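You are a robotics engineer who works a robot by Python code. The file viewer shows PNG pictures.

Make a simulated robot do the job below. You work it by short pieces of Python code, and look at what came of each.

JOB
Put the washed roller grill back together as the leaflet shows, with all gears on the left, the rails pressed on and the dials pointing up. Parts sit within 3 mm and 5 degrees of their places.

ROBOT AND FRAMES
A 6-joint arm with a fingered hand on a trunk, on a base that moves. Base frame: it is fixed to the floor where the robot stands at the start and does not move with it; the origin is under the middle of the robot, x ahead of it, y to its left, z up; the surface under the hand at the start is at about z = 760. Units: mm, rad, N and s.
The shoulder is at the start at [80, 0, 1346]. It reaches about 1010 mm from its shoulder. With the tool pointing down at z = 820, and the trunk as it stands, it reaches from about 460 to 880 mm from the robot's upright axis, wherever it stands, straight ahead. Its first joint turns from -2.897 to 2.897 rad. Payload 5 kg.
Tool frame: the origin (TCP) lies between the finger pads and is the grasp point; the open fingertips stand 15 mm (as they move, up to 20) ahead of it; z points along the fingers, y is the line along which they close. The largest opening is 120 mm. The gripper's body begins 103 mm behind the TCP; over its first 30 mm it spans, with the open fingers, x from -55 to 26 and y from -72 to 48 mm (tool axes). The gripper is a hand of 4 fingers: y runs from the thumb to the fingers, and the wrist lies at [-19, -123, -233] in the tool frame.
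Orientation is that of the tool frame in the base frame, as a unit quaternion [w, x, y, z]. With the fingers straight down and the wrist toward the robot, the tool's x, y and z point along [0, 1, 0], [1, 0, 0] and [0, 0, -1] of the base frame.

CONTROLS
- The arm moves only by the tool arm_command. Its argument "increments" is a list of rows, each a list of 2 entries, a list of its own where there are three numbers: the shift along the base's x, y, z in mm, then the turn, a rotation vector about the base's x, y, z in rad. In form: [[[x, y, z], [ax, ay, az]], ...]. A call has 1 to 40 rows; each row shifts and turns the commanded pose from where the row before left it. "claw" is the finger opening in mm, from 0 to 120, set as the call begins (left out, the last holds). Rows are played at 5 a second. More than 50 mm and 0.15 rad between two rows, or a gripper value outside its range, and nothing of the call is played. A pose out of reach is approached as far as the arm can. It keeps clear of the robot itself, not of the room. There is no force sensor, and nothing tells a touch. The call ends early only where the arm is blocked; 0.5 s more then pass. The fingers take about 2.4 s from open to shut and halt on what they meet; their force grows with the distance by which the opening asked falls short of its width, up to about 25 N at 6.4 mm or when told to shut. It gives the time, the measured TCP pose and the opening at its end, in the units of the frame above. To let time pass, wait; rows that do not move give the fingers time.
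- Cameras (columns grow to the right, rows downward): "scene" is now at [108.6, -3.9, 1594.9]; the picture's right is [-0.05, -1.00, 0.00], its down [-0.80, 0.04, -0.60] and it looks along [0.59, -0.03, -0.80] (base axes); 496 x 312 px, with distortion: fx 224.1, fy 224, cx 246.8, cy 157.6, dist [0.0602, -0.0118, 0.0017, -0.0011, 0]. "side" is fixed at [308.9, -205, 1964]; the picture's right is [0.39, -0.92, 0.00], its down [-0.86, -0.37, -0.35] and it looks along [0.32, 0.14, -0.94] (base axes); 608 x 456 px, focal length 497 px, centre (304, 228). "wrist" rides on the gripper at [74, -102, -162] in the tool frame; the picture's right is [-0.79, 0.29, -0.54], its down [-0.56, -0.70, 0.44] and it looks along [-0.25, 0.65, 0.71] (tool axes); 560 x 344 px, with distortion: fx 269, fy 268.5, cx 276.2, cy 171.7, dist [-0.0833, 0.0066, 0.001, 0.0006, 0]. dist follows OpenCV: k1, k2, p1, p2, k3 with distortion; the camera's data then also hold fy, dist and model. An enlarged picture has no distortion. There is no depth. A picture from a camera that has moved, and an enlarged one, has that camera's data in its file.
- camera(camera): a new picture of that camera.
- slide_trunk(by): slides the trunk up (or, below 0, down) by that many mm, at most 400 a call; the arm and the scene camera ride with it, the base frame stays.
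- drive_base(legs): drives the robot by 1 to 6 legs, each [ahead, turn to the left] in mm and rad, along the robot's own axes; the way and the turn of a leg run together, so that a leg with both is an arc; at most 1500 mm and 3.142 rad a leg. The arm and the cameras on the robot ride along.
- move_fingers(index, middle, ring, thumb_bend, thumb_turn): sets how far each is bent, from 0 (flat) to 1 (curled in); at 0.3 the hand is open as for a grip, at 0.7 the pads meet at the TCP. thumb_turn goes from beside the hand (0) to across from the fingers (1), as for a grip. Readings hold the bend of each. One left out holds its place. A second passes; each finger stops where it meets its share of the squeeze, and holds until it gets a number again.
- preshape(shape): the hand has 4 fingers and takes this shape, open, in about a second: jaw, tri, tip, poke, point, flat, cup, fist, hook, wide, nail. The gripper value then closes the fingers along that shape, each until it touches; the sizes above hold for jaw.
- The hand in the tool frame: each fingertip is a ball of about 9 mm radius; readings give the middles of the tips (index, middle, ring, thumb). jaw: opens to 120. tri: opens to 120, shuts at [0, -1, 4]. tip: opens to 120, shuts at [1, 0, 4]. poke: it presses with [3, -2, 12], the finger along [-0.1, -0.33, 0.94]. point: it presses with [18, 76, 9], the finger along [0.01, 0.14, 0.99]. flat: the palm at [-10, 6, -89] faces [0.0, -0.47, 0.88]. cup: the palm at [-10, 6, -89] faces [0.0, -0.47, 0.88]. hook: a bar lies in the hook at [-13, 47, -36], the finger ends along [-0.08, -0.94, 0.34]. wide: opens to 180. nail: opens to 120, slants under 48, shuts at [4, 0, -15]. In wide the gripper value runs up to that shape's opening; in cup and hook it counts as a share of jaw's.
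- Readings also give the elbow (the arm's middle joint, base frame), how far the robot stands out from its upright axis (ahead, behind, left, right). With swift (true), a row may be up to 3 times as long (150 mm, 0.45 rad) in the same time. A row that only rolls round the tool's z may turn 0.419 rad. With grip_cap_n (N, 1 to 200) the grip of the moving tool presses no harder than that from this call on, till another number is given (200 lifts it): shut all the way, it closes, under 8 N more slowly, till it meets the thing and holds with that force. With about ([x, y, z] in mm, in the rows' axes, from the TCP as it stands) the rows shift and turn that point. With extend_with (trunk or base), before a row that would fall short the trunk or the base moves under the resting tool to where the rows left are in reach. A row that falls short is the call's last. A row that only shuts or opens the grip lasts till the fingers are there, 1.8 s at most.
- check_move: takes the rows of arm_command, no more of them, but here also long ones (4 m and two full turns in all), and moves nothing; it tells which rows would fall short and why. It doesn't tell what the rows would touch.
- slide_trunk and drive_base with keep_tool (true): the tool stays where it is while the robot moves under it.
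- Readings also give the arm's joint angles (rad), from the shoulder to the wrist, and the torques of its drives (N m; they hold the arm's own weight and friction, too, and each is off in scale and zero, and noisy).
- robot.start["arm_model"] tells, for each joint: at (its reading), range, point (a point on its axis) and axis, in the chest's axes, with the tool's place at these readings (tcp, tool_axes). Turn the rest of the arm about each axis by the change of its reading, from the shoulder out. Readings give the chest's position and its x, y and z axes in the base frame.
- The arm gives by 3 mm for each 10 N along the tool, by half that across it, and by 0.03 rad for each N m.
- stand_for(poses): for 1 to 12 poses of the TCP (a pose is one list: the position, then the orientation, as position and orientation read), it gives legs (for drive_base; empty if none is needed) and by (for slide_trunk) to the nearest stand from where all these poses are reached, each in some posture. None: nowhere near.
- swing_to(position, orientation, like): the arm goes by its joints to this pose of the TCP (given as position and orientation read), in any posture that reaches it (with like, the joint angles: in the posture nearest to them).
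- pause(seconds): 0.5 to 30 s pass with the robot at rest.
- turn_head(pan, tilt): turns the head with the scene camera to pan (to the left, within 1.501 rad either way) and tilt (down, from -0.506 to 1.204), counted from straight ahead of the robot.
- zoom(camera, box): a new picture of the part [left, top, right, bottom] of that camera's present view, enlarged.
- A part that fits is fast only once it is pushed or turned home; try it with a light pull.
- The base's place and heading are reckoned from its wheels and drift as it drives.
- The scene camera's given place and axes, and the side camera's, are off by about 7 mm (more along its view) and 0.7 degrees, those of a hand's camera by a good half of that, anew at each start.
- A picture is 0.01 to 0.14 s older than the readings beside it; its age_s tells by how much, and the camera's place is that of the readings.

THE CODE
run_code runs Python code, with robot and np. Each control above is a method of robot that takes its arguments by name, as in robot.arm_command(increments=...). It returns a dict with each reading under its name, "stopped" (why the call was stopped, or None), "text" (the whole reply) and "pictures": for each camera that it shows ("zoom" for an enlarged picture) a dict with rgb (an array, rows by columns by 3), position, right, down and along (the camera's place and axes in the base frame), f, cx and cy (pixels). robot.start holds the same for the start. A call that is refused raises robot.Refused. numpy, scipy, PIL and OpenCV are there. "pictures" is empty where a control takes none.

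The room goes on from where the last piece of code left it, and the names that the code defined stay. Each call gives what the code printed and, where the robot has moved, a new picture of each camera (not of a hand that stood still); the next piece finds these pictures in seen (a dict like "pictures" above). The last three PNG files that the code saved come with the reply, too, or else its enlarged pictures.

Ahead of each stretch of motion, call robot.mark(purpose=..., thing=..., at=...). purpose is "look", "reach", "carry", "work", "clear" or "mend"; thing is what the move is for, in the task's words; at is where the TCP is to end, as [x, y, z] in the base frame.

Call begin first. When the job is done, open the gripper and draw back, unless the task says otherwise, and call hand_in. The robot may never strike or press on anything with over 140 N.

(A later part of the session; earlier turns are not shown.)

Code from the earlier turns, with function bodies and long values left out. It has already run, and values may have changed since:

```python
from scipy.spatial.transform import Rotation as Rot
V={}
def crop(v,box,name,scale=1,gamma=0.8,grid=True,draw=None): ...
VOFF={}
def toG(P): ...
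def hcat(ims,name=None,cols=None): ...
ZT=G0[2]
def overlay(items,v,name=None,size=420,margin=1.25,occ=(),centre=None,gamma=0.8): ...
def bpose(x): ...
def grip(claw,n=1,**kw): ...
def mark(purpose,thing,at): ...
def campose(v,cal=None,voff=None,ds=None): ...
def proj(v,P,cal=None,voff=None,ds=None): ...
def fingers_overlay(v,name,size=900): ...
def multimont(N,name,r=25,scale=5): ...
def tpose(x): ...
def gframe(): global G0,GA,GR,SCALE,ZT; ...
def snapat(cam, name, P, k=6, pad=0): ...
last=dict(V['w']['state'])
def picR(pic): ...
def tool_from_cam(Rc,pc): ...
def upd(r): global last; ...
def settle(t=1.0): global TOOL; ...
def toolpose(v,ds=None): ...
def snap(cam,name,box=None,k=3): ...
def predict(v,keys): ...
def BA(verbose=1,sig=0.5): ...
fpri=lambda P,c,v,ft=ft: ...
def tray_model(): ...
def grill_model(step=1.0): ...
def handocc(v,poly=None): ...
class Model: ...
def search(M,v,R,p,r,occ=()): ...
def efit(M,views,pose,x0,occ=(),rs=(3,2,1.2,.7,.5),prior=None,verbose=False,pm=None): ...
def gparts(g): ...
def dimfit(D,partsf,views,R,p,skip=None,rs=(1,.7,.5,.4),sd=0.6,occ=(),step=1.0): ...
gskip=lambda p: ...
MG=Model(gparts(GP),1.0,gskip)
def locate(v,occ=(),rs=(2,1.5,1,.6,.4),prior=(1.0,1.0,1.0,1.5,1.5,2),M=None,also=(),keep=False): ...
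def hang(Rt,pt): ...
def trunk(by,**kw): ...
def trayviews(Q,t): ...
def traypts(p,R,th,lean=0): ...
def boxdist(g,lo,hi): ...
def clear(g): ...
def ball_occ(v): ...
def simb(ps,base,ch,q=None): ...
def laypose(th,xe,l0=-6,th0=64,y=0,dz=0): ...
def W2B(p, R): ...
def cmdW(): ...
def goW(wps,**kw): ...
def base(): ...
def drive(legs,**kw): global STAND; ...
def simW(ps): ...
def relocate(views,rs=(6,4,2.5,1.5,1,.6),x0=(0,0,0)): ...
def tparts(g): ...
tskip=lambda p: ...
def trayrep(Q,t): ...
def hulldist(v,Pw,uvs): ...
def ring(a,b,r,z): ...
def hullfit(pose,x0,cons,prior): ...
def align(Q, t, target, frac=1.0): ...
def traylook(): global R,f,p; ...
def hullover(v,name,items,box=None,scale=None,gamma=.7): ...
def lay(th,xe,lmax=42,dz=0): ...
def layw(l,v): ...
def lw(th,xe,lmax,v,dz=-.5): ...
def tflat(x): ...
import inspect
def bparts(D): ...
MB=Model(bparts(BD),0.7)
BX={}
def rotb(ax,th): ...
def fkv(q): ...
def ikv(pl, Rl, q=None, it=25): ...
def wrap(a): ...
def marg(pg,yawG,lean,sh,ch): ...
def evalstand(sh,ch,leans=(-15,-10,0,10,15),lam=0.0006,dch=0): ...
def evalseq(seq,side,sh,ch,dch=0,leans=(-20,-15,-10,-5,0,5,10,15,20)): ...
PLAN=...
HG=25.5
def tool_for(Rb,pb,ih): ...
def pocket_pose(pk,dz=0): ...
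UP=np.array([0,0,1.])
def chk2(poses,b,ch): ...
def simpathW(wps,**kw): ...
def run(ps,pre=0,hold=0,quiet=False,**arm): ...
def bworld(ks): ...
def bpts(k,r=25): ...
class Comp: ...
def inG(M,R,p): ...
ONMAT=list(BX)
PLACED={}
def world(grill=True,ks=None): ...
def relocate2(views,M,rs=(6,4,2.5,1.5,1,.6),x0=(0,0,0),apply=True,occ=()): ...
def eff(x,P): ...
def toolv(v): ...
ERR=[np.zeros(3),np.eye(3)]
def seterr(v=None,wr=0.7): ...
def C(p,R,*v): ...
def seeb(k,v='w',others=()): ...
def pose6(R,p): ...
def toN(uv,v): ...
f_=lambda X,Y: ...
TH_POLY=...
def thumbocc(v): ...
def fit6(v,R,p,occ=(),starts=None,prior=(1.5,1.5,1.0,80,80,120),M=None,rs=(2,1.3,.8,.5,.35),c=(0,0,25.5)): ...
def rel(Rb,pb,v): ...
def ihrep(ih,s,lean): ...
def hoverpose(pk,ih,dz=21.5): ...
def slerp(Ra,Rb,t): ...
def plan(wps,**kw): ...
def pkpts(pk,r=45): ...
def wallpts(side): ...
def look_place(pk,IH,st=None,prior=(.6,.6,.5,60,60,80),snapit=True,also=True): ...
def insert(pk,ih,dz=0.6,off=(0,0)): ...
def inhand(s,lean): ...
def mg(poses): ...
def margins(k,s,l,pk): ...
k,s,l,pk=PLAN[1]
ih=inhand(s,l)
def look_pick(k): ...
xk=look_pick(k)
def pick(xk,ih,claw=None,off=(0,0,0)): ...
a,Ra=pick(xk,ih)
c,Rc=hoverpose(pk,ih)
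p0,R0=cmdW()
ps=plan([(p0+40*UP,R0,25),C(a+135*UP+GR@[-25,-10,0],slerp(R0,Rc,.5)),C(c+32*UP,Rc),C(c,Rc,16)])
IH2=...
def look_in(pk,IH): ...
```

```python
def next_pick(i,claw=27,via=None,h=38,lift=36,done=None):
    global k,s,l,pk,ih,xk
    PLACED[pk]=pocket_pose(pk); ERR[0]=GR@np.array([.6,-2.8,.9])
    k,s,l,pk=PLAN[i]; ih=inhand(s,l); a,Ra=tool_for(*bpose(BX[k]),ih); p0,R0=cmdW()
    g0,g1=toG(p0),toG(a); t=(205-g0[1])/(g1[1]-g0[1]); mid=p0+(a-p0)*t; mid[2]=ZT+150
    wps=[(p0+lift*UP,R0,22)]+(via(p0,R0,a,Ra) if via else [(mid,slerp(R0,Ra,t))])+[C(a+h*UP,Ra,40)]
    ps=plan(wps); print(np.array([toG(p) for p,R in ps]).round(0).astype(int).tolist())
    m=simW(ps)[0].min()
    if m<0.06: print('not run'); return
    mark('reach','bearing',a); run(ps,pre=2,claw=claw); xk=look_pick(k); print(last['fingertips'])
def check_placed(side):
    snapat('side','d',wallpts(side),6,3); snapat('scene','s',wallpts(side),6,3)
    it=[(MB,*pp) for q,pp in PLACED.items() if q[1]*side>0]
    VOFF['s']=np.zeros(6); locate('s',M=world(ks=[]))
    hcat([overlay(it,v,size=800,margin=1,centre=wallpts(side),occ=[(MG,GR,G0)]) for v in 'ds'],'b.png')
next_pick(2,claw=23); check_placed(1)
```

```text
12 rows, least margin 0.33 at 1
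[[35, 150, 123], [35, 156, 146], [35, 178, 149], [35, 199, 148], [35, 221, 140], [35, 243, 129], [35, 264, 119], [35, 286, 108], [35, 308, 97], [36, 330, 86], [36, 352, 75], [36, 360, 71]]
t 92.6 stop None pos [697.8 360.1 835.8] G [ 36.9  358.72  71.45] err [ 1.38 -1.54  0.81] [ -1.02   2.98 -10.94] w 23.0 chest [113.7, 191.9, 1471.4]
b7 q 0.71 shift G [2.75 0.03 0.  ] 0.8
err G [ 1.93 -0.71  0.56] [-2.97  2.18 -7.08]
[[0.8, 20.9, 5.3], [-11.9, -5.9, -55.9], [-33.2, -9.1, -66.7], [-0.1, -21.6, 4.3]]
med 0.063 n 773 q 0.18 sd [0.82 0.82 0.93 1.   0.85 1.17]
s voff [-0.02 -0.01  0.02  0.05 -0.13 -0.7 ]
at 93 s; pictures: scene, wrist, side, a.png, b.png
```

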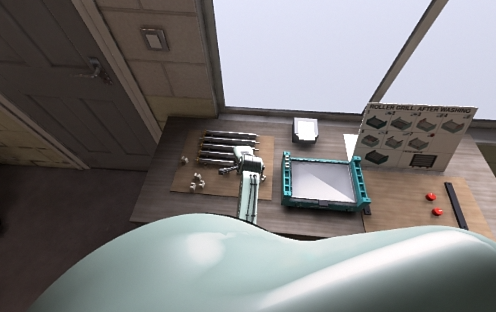

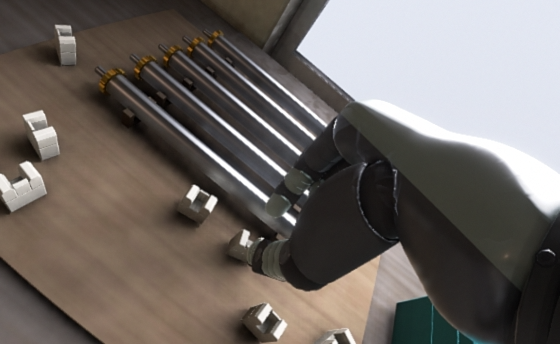

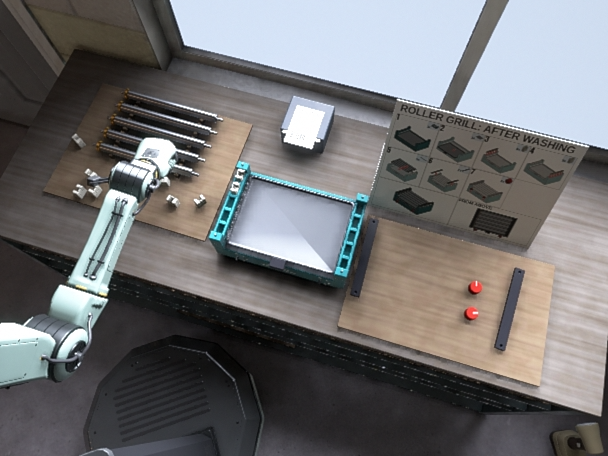

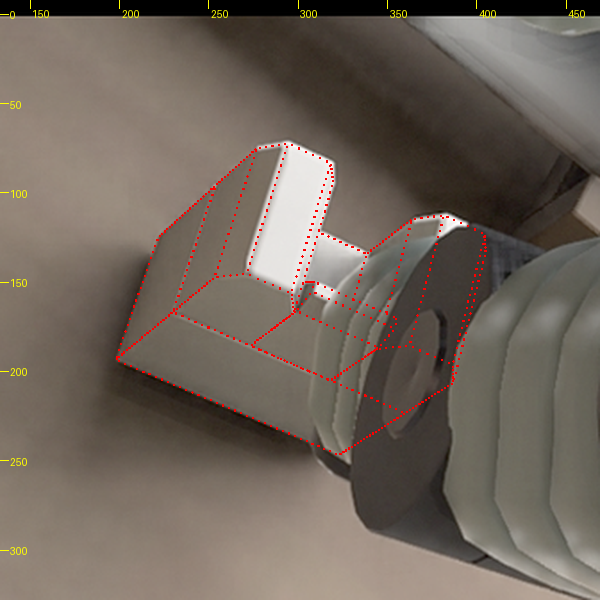

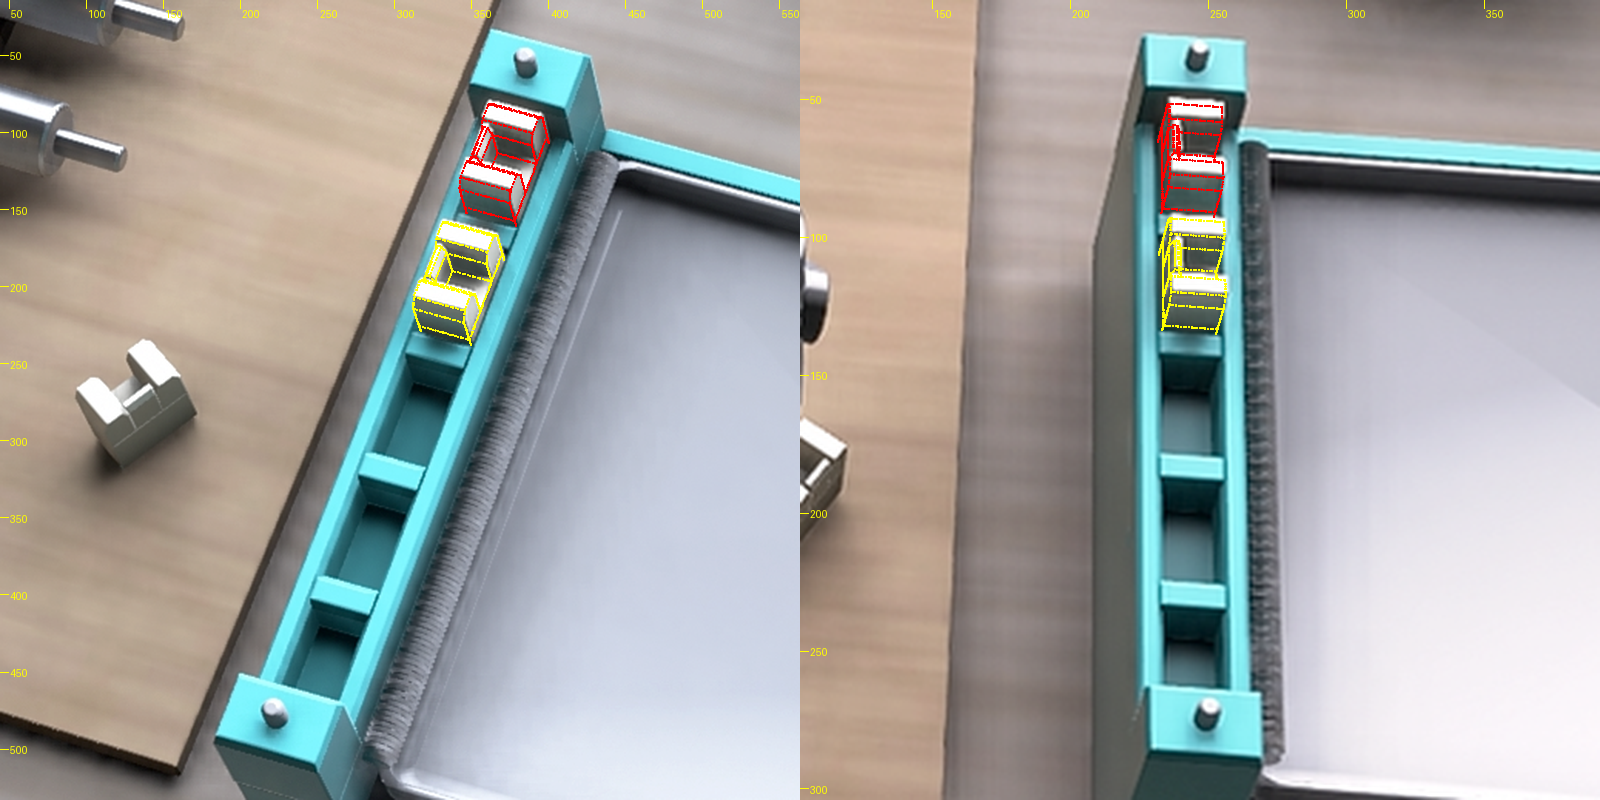

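```python
def carry(a,Ra,via=None):
    global IH2
    ERR[0]=GR@np.array([.8,-2.4,.9])
    c,Rc=hoverpose(pk,ih); p0,R0=cmdW(); away=-GR[:,0]*(np.sign(pk[0])*6 if abs(pk[0])==72 else 0)
    g0,g1=toG(p0),toG(c); t=(215-g0[1])/(g1[1]-g0[1]); mid=p0+(c+away-p0)*t; mid[2]=ZT+166
    wps=[(p0+42*UP,R0,25)]+(via(p0,R0,c,Rc) if via else [(mid,slerp(R0,Rc,t))])+[C(c+31*UP+away,Rc),C(c,Rc,16)]
    ps=plan(wps); print(np.array([toG(p) for p,R in ps]).round(0).astype(int).tolist())
    if simW(ps)[0].min()<0.04 or not 8<last['width']<13: print('not run'); return
    mark('carry','bearing',tool_for(*pocket_pose(pk),ih)[0])
    if k in ONMAT: ONMAT.remove(k)
    run(ps); settle(.8); IH2=look_place(pk,ih,st=[np.array([0,0,0,0,0,y]) for y in(-100,-40,30,100)]); ihrep(IH2,s,l); print(last['fingertips'])
a,Ra=pick(xk,ih); carry(a,Ra)
```

```text
t 95.6 stop None pos [697.2 356.8 798.3] G [ 35.95 355.5   33.95] err [-0.85 -2.95  0.97] [ -7.02  -0.84 -10.75] w 5.7 chest [114.7, 193.2, 1471.4]
[[2.6, 10.8, 4.9], [-11.4, -4.2, -63.7], [-33.3, -8.2, -73.2], [-1.1, -12.6, 4.3]] [0.68, 0.97, 0.99, 0.69, 1.0]
18 rows, least margin 0.27 at 15
[[37, 358, 45], [37, 355, 71], [34, 341, 86], [31, 326, 95], [29, 311, 105], [26, 296, 114], [23, 281, 123], [21, 266, 132], [18, 251, 141], [16, 236, 151], [13, 221, 158], [10, 207, 163], [7, 192, 165], [5, 178, 165], [2, 163, 165], [-1, 150, 156], [-1, 150, 140], [-1, 150, 134]]
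not run
at 96 s; pictures: scene, wrist, side
```

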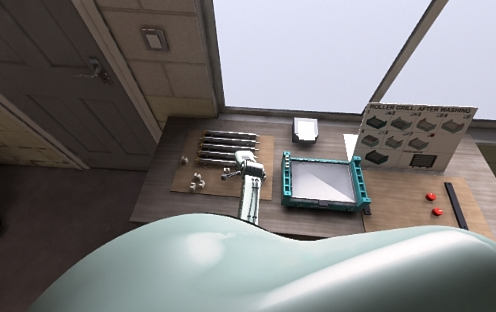

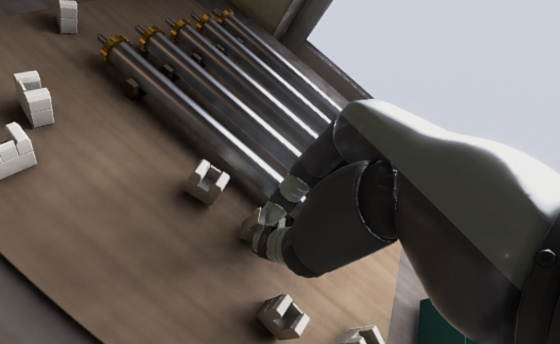

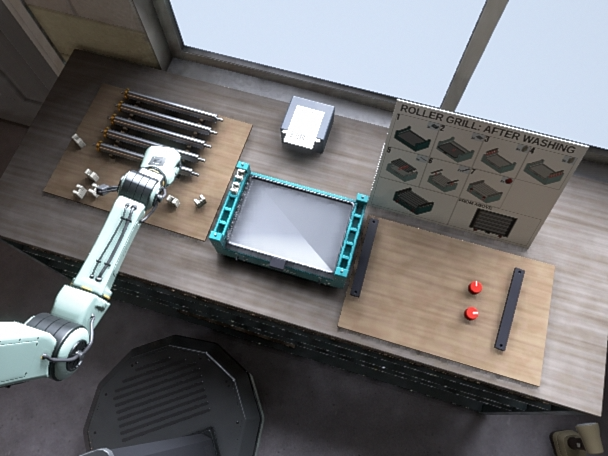

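```python
settle(.5); snapat('wrist','w',bpts(k,22),6,0); VOFF['w']=np.zeros(6)
Rt,pt=toolv('w')
Rb,pb=fit6('w',Rt@ih[0],pt+Rt@ih[1],[thumbocc],[np.array([0,b,0,r,0,y]) for y in(-100,0,100) for b in(0,2) for r in(-100,0,100)],prior=(1.5,1.5,1,150,150,150))
IH=rel(Rb,pb,'w'); ihrep(IH,s,l); print(Rot.from_matrix(bpose(xk)[0].T@Rb).as_rotvec()*1e3,toG(pb))
hcat([crop('w',None,None,1.3,gamma=.55),overlay([(MB,Rb,pb)],'w',size=800,gamma=.55,margin=1.6,occ=[thumbocc('w')])],'a.png')
```

```text
q [np.float64(0.48), np.float64(0.47), np.float64(0.45), np.float64(0.45)] x [ -0.9    3.87   1.1  -44.3   36.98  89.2 ] sd [ 0.25  0.49  0.77 11.36  6.4  10.3 ]
pinch point in tool [1.82 3.55 3.28] nominal [ 0.6 -0.3  4.1] rot (bearing axes, mrad) [-44.3   36.98  89.2 ]
[-44.46  31.57  85.87] [ 37.41 362.42   5.39]
at 96 s; pictures: a.png
```

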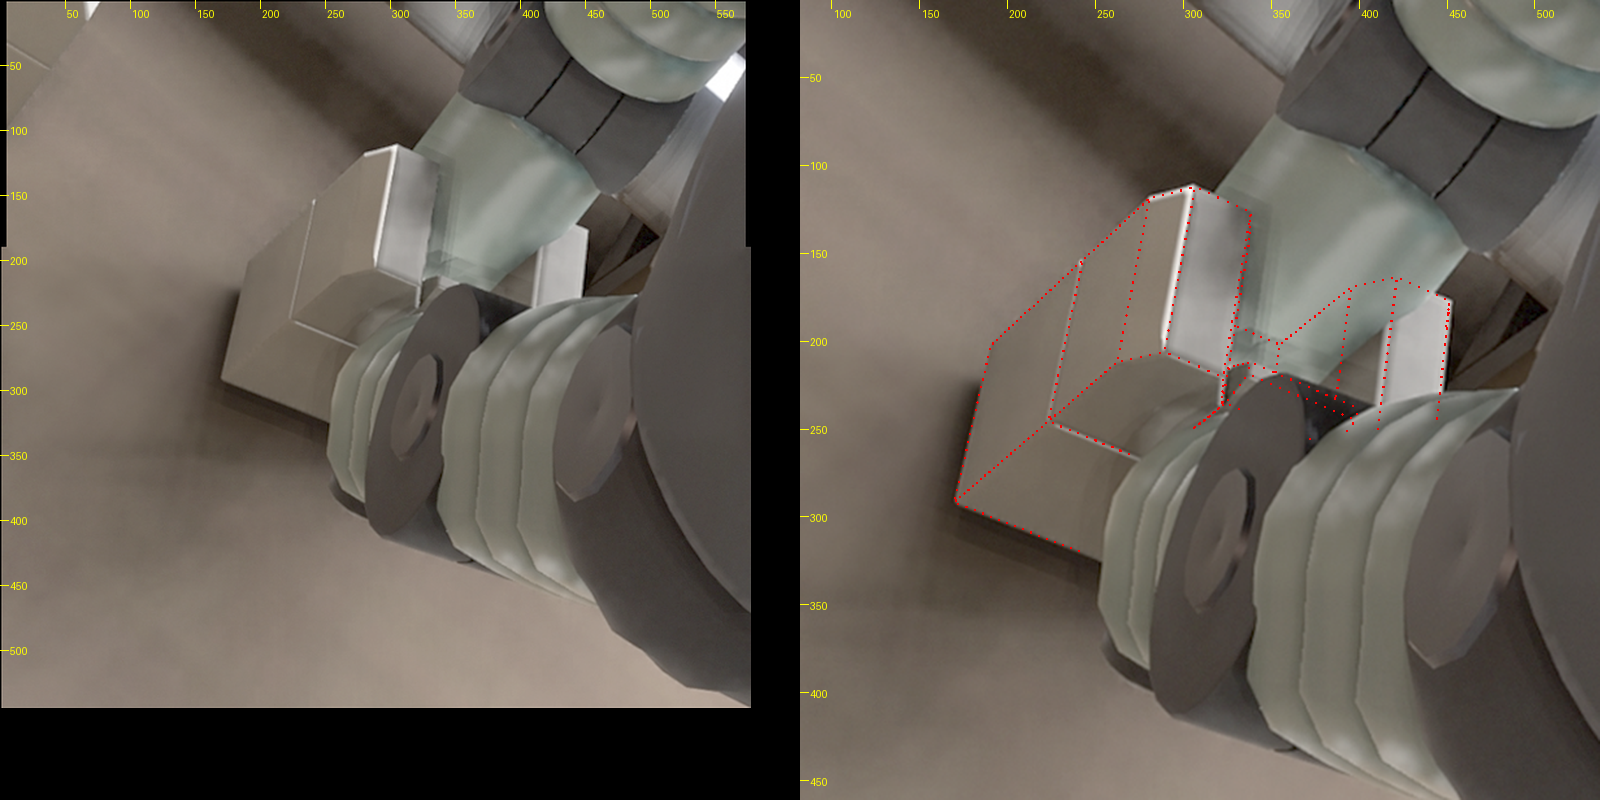

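```python
src=inspect.getsource(carry).replace("8<last['width']<13","4<last['width']<13"); exec(src)
ih=IH; carry(a,Ra)
```

```text
18 rows, least margin 0.19 at 15
[[37, 358, 45], [36, 355, 73], [34, 340, 86], [31, 326, 95], [29, 311, 104], [26, 297, 113], [23, 282, 122], [21, 268, 131], [18, 253, 140], [15, 239, 149], [13, 224, 157], [10, 210, 162], [7, 196, 165], [4, 182, 165], [2, 168, 164], [-1, 155, 156], [-1, 154, 139], [-1, 154, 133]]
t 99.7 stop None pos [682.8 148.5 898.1] G [ -0.33 149.88 133.75] err [ 1.32 -4.09  1.12] [ 5.5   1.41 -5.46] w 5.3 chest [115.2, 193.3, 1471.4]
med 0.024 n 387 q 0.2 sd [0.42 0.43 0.45 1.81 1.78 1.73]
w voff [-0.68 -1.56  0.3  -1.08  0.32 -0.31]
q [np.float64(0.46), np.float64(0.44), np.float64(0.43), np.float64(0.43)] x [ 0.24  0.21  0.2  -4.98 28.64 25.79] sd [0.18 0.27 0.4  9.35 7.9  8.56]
bearing vs seat G [-1.35 -1.51 22.2 ] rot G [ 13.84 -28.15  24.09]
err G [-1.01 -4.08  1.43] [ 6.8   2.15 -6.52]
pinch point in tool [1.63 3.81 3.09] nominal [ 0.6 -0.3  4.1] rot (bearing axes, mrad) [-50.09  65.95 114.44]
[[2.6, 10.8, 4.9], [-10.4, -3.3, -68.7], [-33.0, -5.3, -76.7], [-1.2, -10.9, 3.4]]
at 100 s; pictures: scene, wrist, side, a.png
```

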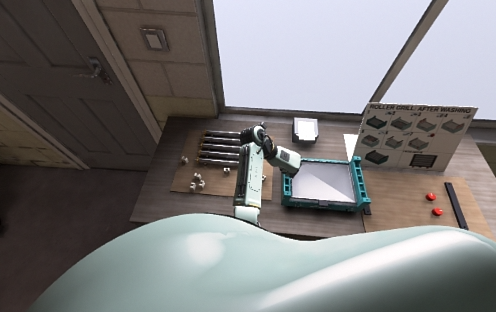

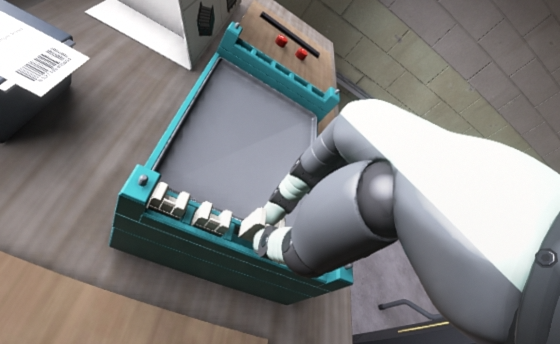

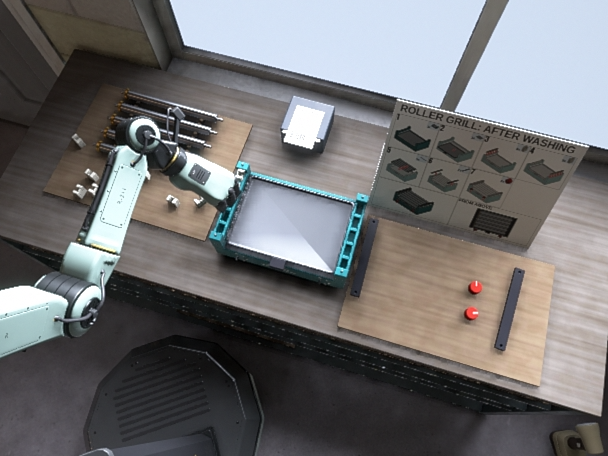

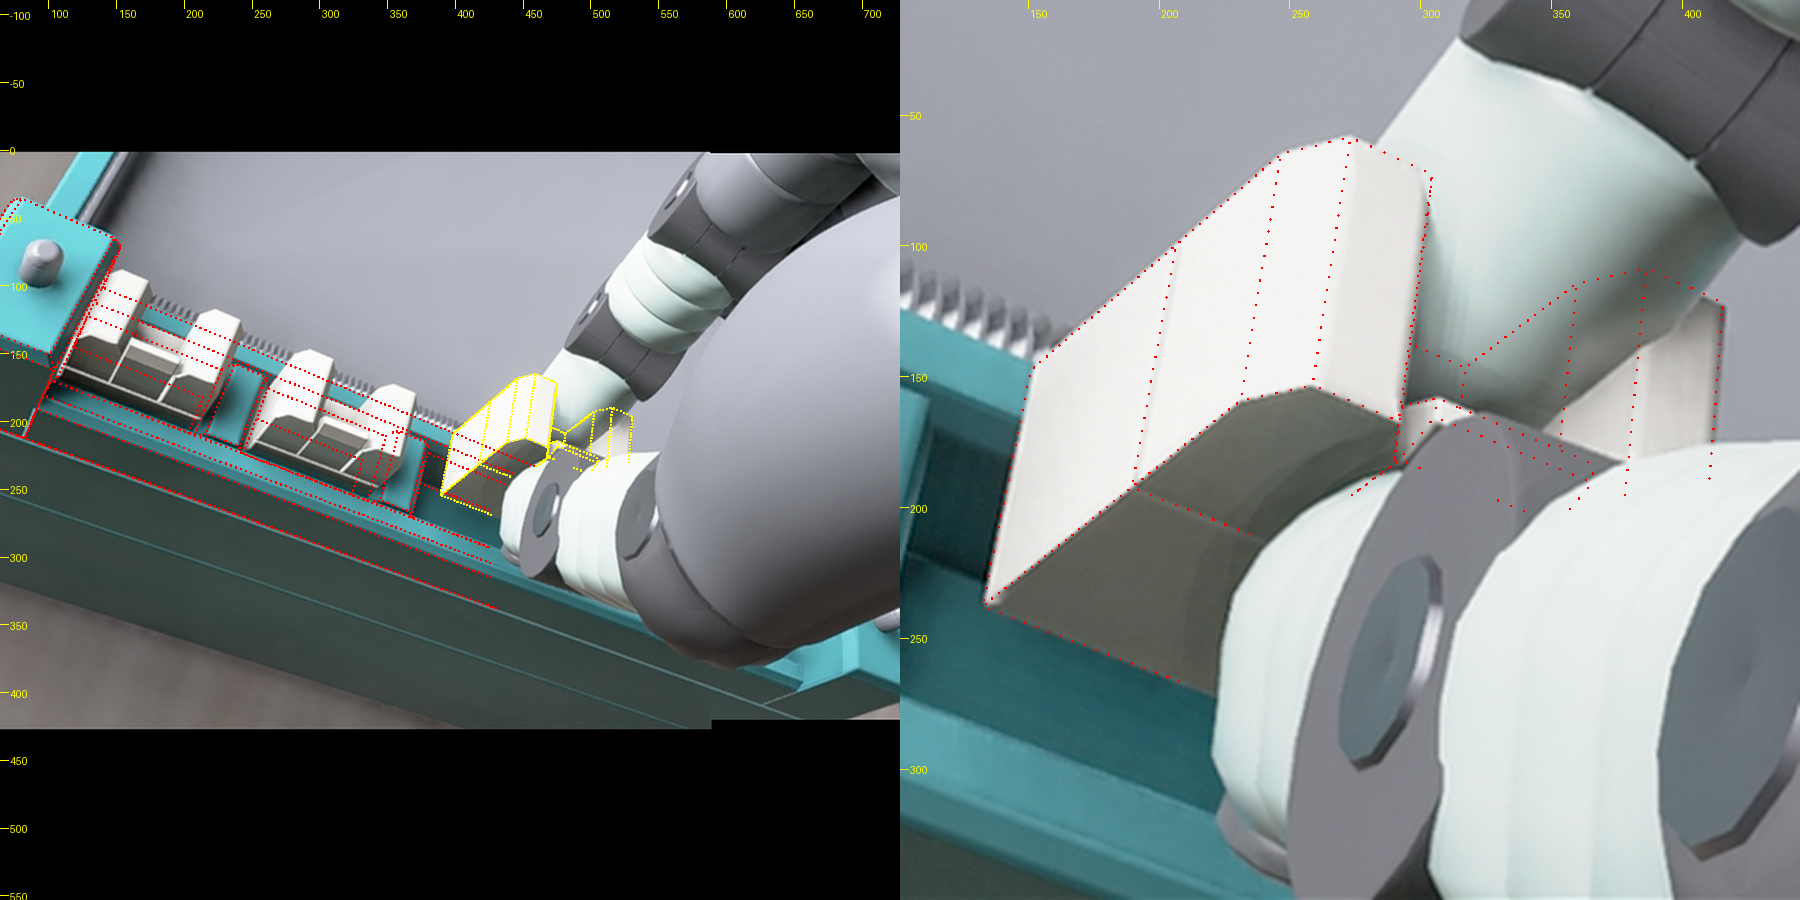

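```python
insert(pk,IH2,dz=0.3,off=(0,.3))
settle(.5); look_in(pk,IH2)
```

```text
t 101.8 stop None pos [684.3 152.2 877.6] G [  1.56 153.4  113.25] err [ 0.83 -2.84  2.54] [  1.52  -0.9  -10.93] w 1.5 chest [112.6, 192.8, 1471.1]
med 0.037 n 334 q 0.19 sd [0.37 0.4  0.44 1.82 1.74 1.63]
w voff [-1.17 -0.04 -0.09 -0.14  0.41 -1.  ]
q [np.float64(0.31), np.float64(0.31), np.float64(0.29)] x [ -0.2   -0.11  -0.41  14.28 -20.59  22.82] sd [ 0.25  0.34  0.5  15.76 10.37  7.14]
bearing vs seat G [-0.16 -0.51  1.51] rot G [-19.89  19.92  17.57]
err G [-0.85 -4.47  3.01] [-0.88  0.71 -9.75]
at 102 s; pictures: scene, wrist, side, a.png
```

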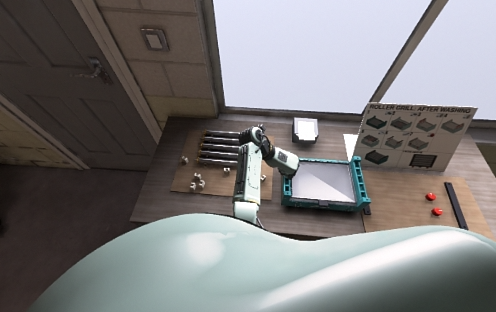

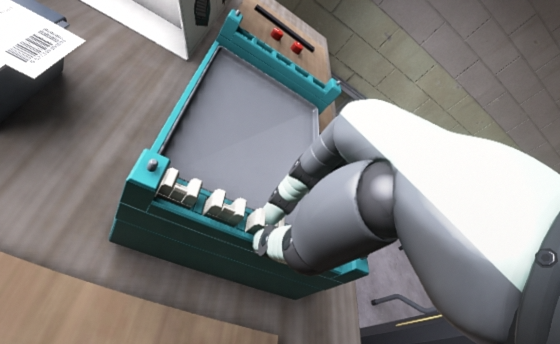

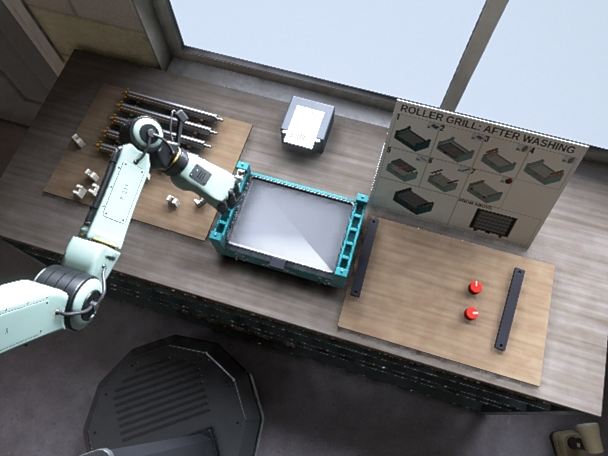

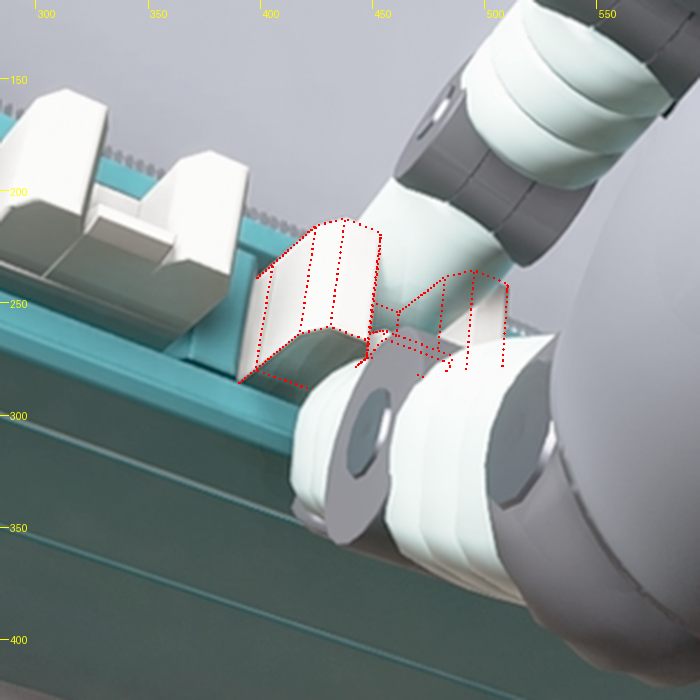

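```python
DN={-1:np.array([.01,1,.055]),1:np.array([.01,1,.02])}; PC={-1:np.array([.2,.1,4.4]),1:np.array([1.,2.5,3.5])}
def expect(ih,s):
    c=np.array([0,0,HG]); R=ih[0]@Rot.from_rotvec([0,0,.11]).as_matrix(); return R,ih[0]@c+ih[1]+([0,0,0] if s<0 else [.5,1.2,-.3])-R@c
next_pick(3,claw=28); check_placed(1)
```

```text
15 rows, least margin 0.19 at 1
[[1, 156, 121], [2, 162, 145], [9, 203, 149], [16, 241, 143], [22, 278, 136], [28, 316, 129], [35, 353, 122], [41, 390, 115], [48, 428, 108], [54, 465, 101], [60, 503, 94], [67, 540, 87], [73, 578, 80], [80, 615, 73], [82, 630, 70]]
t 106.2 stop None pos [716.5 633.  834.9] G [ 84.26 628.12  70.55] err [ 2.24 -1.68  0.72] [-10.06   1.93  -6.58] w 28.7 chest [114.0, 192.9, 1471.1]
b2 q 0.86 shift G [-0.29 -1.96  0.  ] -1.0
err G [ 2.77 -1.02  1.38] [-10.11   2.97  -6.6 ]
[[1.0, 23.7, 4.4], [-11.5, -3.5, -56.0], [-33.5, -8.3, -66.0], [-0.5, -24.6, 4.1]]
med 0.06 n 716 q 0.16 sd [0.8  0.82 0.91 1.01 0.84 1.21]
s voff [ 0.04 -0.03 -0.11 -0.04  0.12 -0.64]
at 106 s; pictures: scene, wrist, side, a.png, b.png
```

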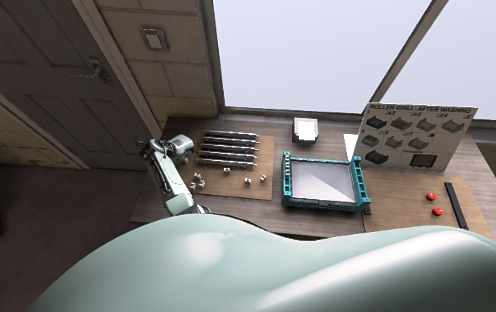

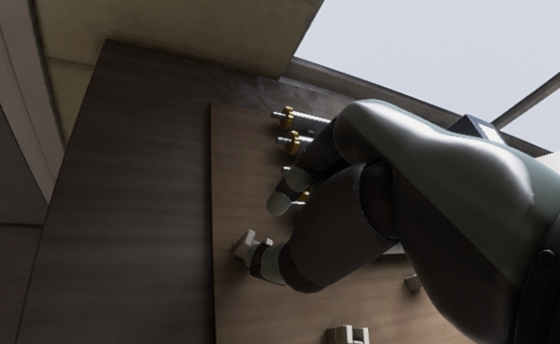

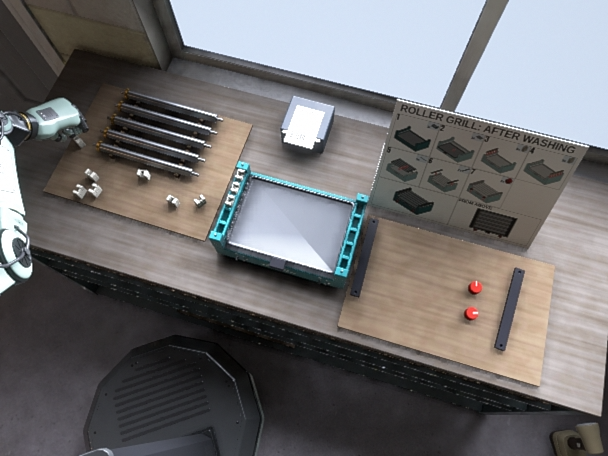

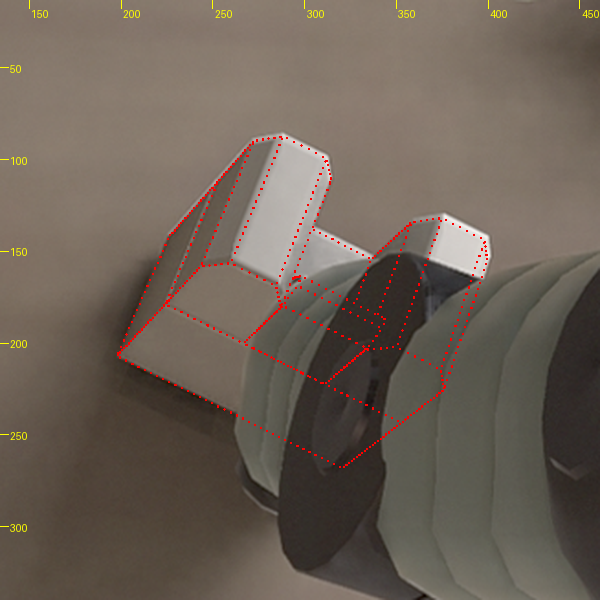

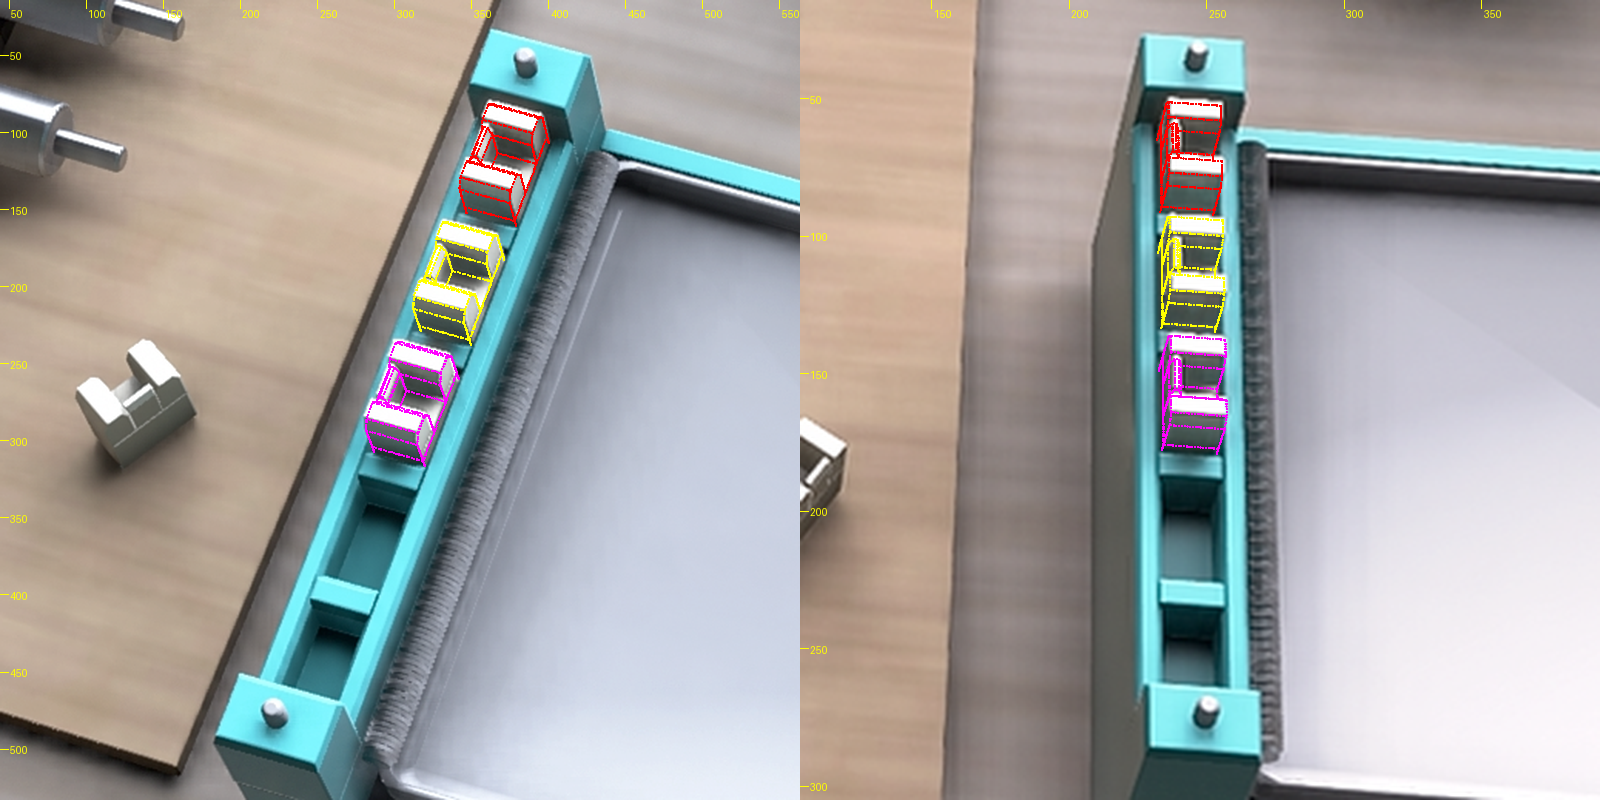

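```python
def tipN(v,tip):
    Rt,pt=toolv(v); return toN(proj(v,pt+Rt@np.array(tip)),V[v])
def thumbocc(v):
    t=V[v]['state']['fingertips'][3]; d=tipN(v,t)-tipN(v,[-.4,-13,3.2]); return handocc(v,(TH_POLY+d*1.1).astype(np.float32))
thumbocc.perview=1
exec(inspect.getsource(seeb).replace("oc=[handocc]","oc=[thumbocc]"))
xk=seeb(k); overlay([(MB,*bpose(xk))],'w','c.png',size=600,gamma=.6,margin=1.6,occ=[thumbocc('w')])
a,Ra=pick(xk,ih); ih=expect(ih,s); carry(a,Ra)
```

```text
b2 q 0.47 shift G [-0.23 -2.    0.  ] -0.8
t 108.9 stop None pos [713.1 628.  796.6] G [ 80.35 623.51  32.25] err [ 0.85 -2.72  0.91] [-5.47  6.5  -6.61] w 8.3 chest [113.8, 192.8, 1471.1]
[[1.3, 11.7, 4.8], [-11.8, -3.1, -61.6], [-32.5, -8.2, -71.0], [-0.3, -13.4, 3.7]] [0.68, 0.96, 0.98, 0.67, 1.0]
16 rows, least margin 0.25 at 12
[[80, 626, 43], [79, 623, 68], [70, 587, 82], [60, 546, 91], [50, 506, 100], [40, 466, 109], [31, 425, 118], [21, 385, 127], [11, 345, 136], [1, 304, 145], [-9, 264, 154], [-19, 223, 163], [-30, 182, 165], [-37, 154, 154], [-37, 154, 139], [-37, 154, 133]]
t 112.6 stop None pos [646.9 145.7 898.4] G [-36.32 150.88 134.05] err [ 1.37 -3.06  1.43] [ 0.52  5.47 -5.37] w 7.6 chest [114.0, 192.5, 1471.1]
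med 0.028 n 501 q 0.18 sd [0.44 0.42 0.41 1.79 1.78 1.46]
w voff [-0.93 -0.58 -0.67 -0.18  0.55 -1.13]
q [np.float64(0.36), np.float64(0.35), np.float64(0.35), np.float64(0.33)] x [ -1.26   0.35  -0.02 -32.29  29.29 -74.47] sd [ 0.14  0.26  0.43 11.99  6.12  9.08]
bearing vs seat G [ 1.33 -1.3  21.22] rot G [ 38.7  -24.82 -74.23]
err G [ 0.22 -4.32  0.65] [-0.53  6.31 -4.19]
pinch point in tool [2.77 3.9  3.45] nominal [1.  2.5 3.5] rot (bearing axes, mrad) [-33.84  27.46  35.51]
[[3.0, 10.8, 4.4], [-11.5, -3.0, -69.2], [-32.4, -4.6, -77.1], [-0.3, -13.4, 3.7]]
at 113 s; pictures: scene, wrist, side, c.png, a.png
```

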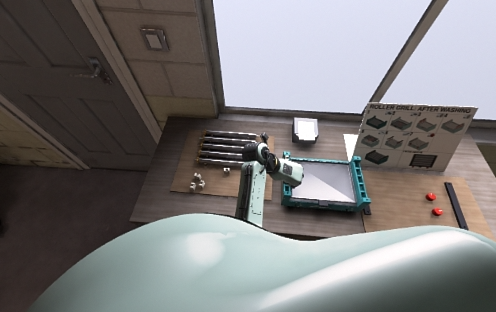

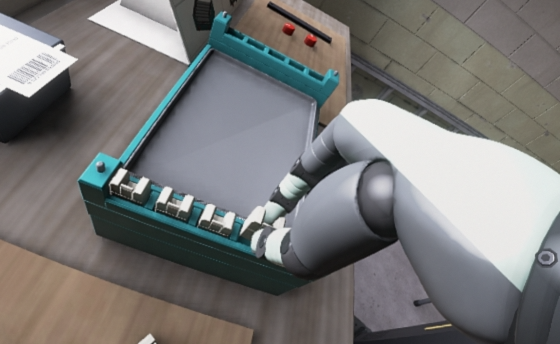

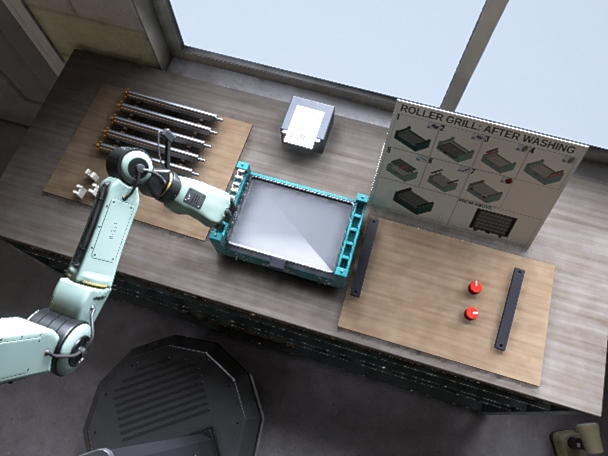

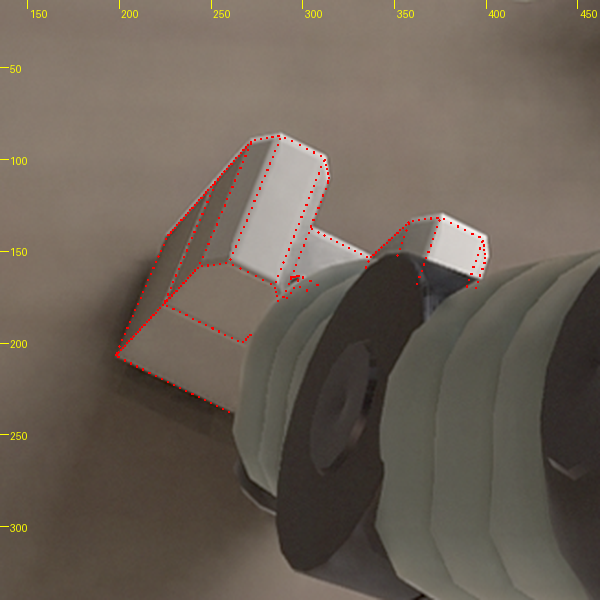

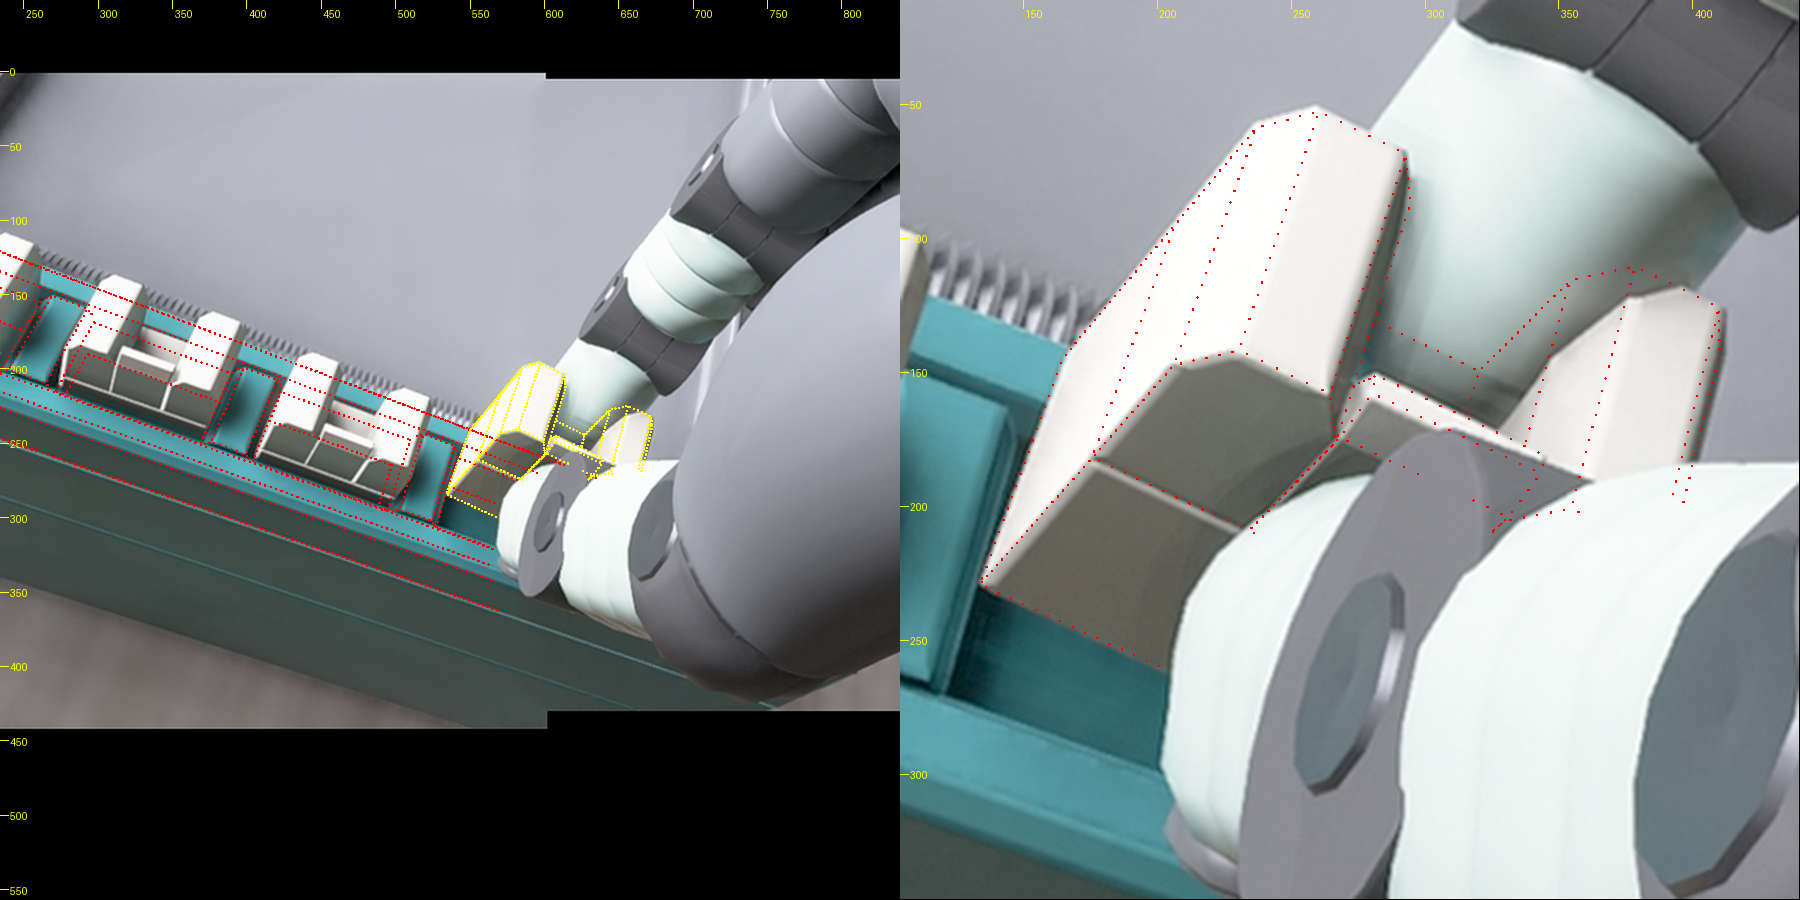

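```python
insert(pk,IH2,dz=1.0,off=(0,.2))
settle(.5); d=look_in(pk,IH2)
if d[2]<3.5 and np.abs(d[:2]).max()<2:
    import shutil; shutil.copy('a.png','c.png')
    next_pick(4,claw=24)
```

```text
t 114.7 stop None pos [644.5 147.2 878.3] G [-38.55 152.62 113.95] err [ 0.12 -3.8   1.61] [ 3.83  7.87 -7.58] w 8.1 chest [114.3, 192.0, 1471.2]
med 0.04 n 471 q 0.17 sd [0.41 0.39 0.35 1.83 1.76 1.76]
w voff [-0.12 -1.83 -0.34 -0.77  0.08 -0.54]
q [np.float64(0.21), np.float64(0.2), np.float64(0.2)] x [  0.12   0.4    0.58 -30.37  24.05  16.52] sd [ 0.16  0.34  0.52 11.95  8.72  8.15]
bearing vs seat G [-0.67 -0.31  2.02] rot G [ 32.54 -20.59  13.6 ]
err G [-0.84 -5.27  1.1 ] [ 1.81  7.95 -5.77]
13 rows, least margin 0.32 at 1
[[-38, 156, 123], [-38, 162, 146], [-34, 199, 149], [-31, 237, 142], [-28, 274, 133], [-24, 311, 125], [-21, 349, 116], [-18, 386, 108], [-14, 423, 99], [-11, 460, 91], [-8, 498, 82], [-5, 535, 73], [-3, 550, 70]]
t 118.8 stop None pos [638.4 543.3 836.1] G [ -2.86 547.16  71.75] err [ 0.6  -2.54  1.8 ] [-4.12  5.6  -9.67] w 25.6 chest [114.3, 192.4, 1471.2]
b3 q 0.44 shift G [-0.1  -2.47  0.  ] -0.9
err G [ 0.83 -3.4   1.43] [-5.83  3.53 -6.28]
[[0.6, 22.3, 4.8], [-11.3, -3.3, -56.1], [-32.5, -8.0, -65.3], [0.1, -23.1, 5.0]]
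at 119 s; pictures: scene, wrist, side, c.png, a.png
```

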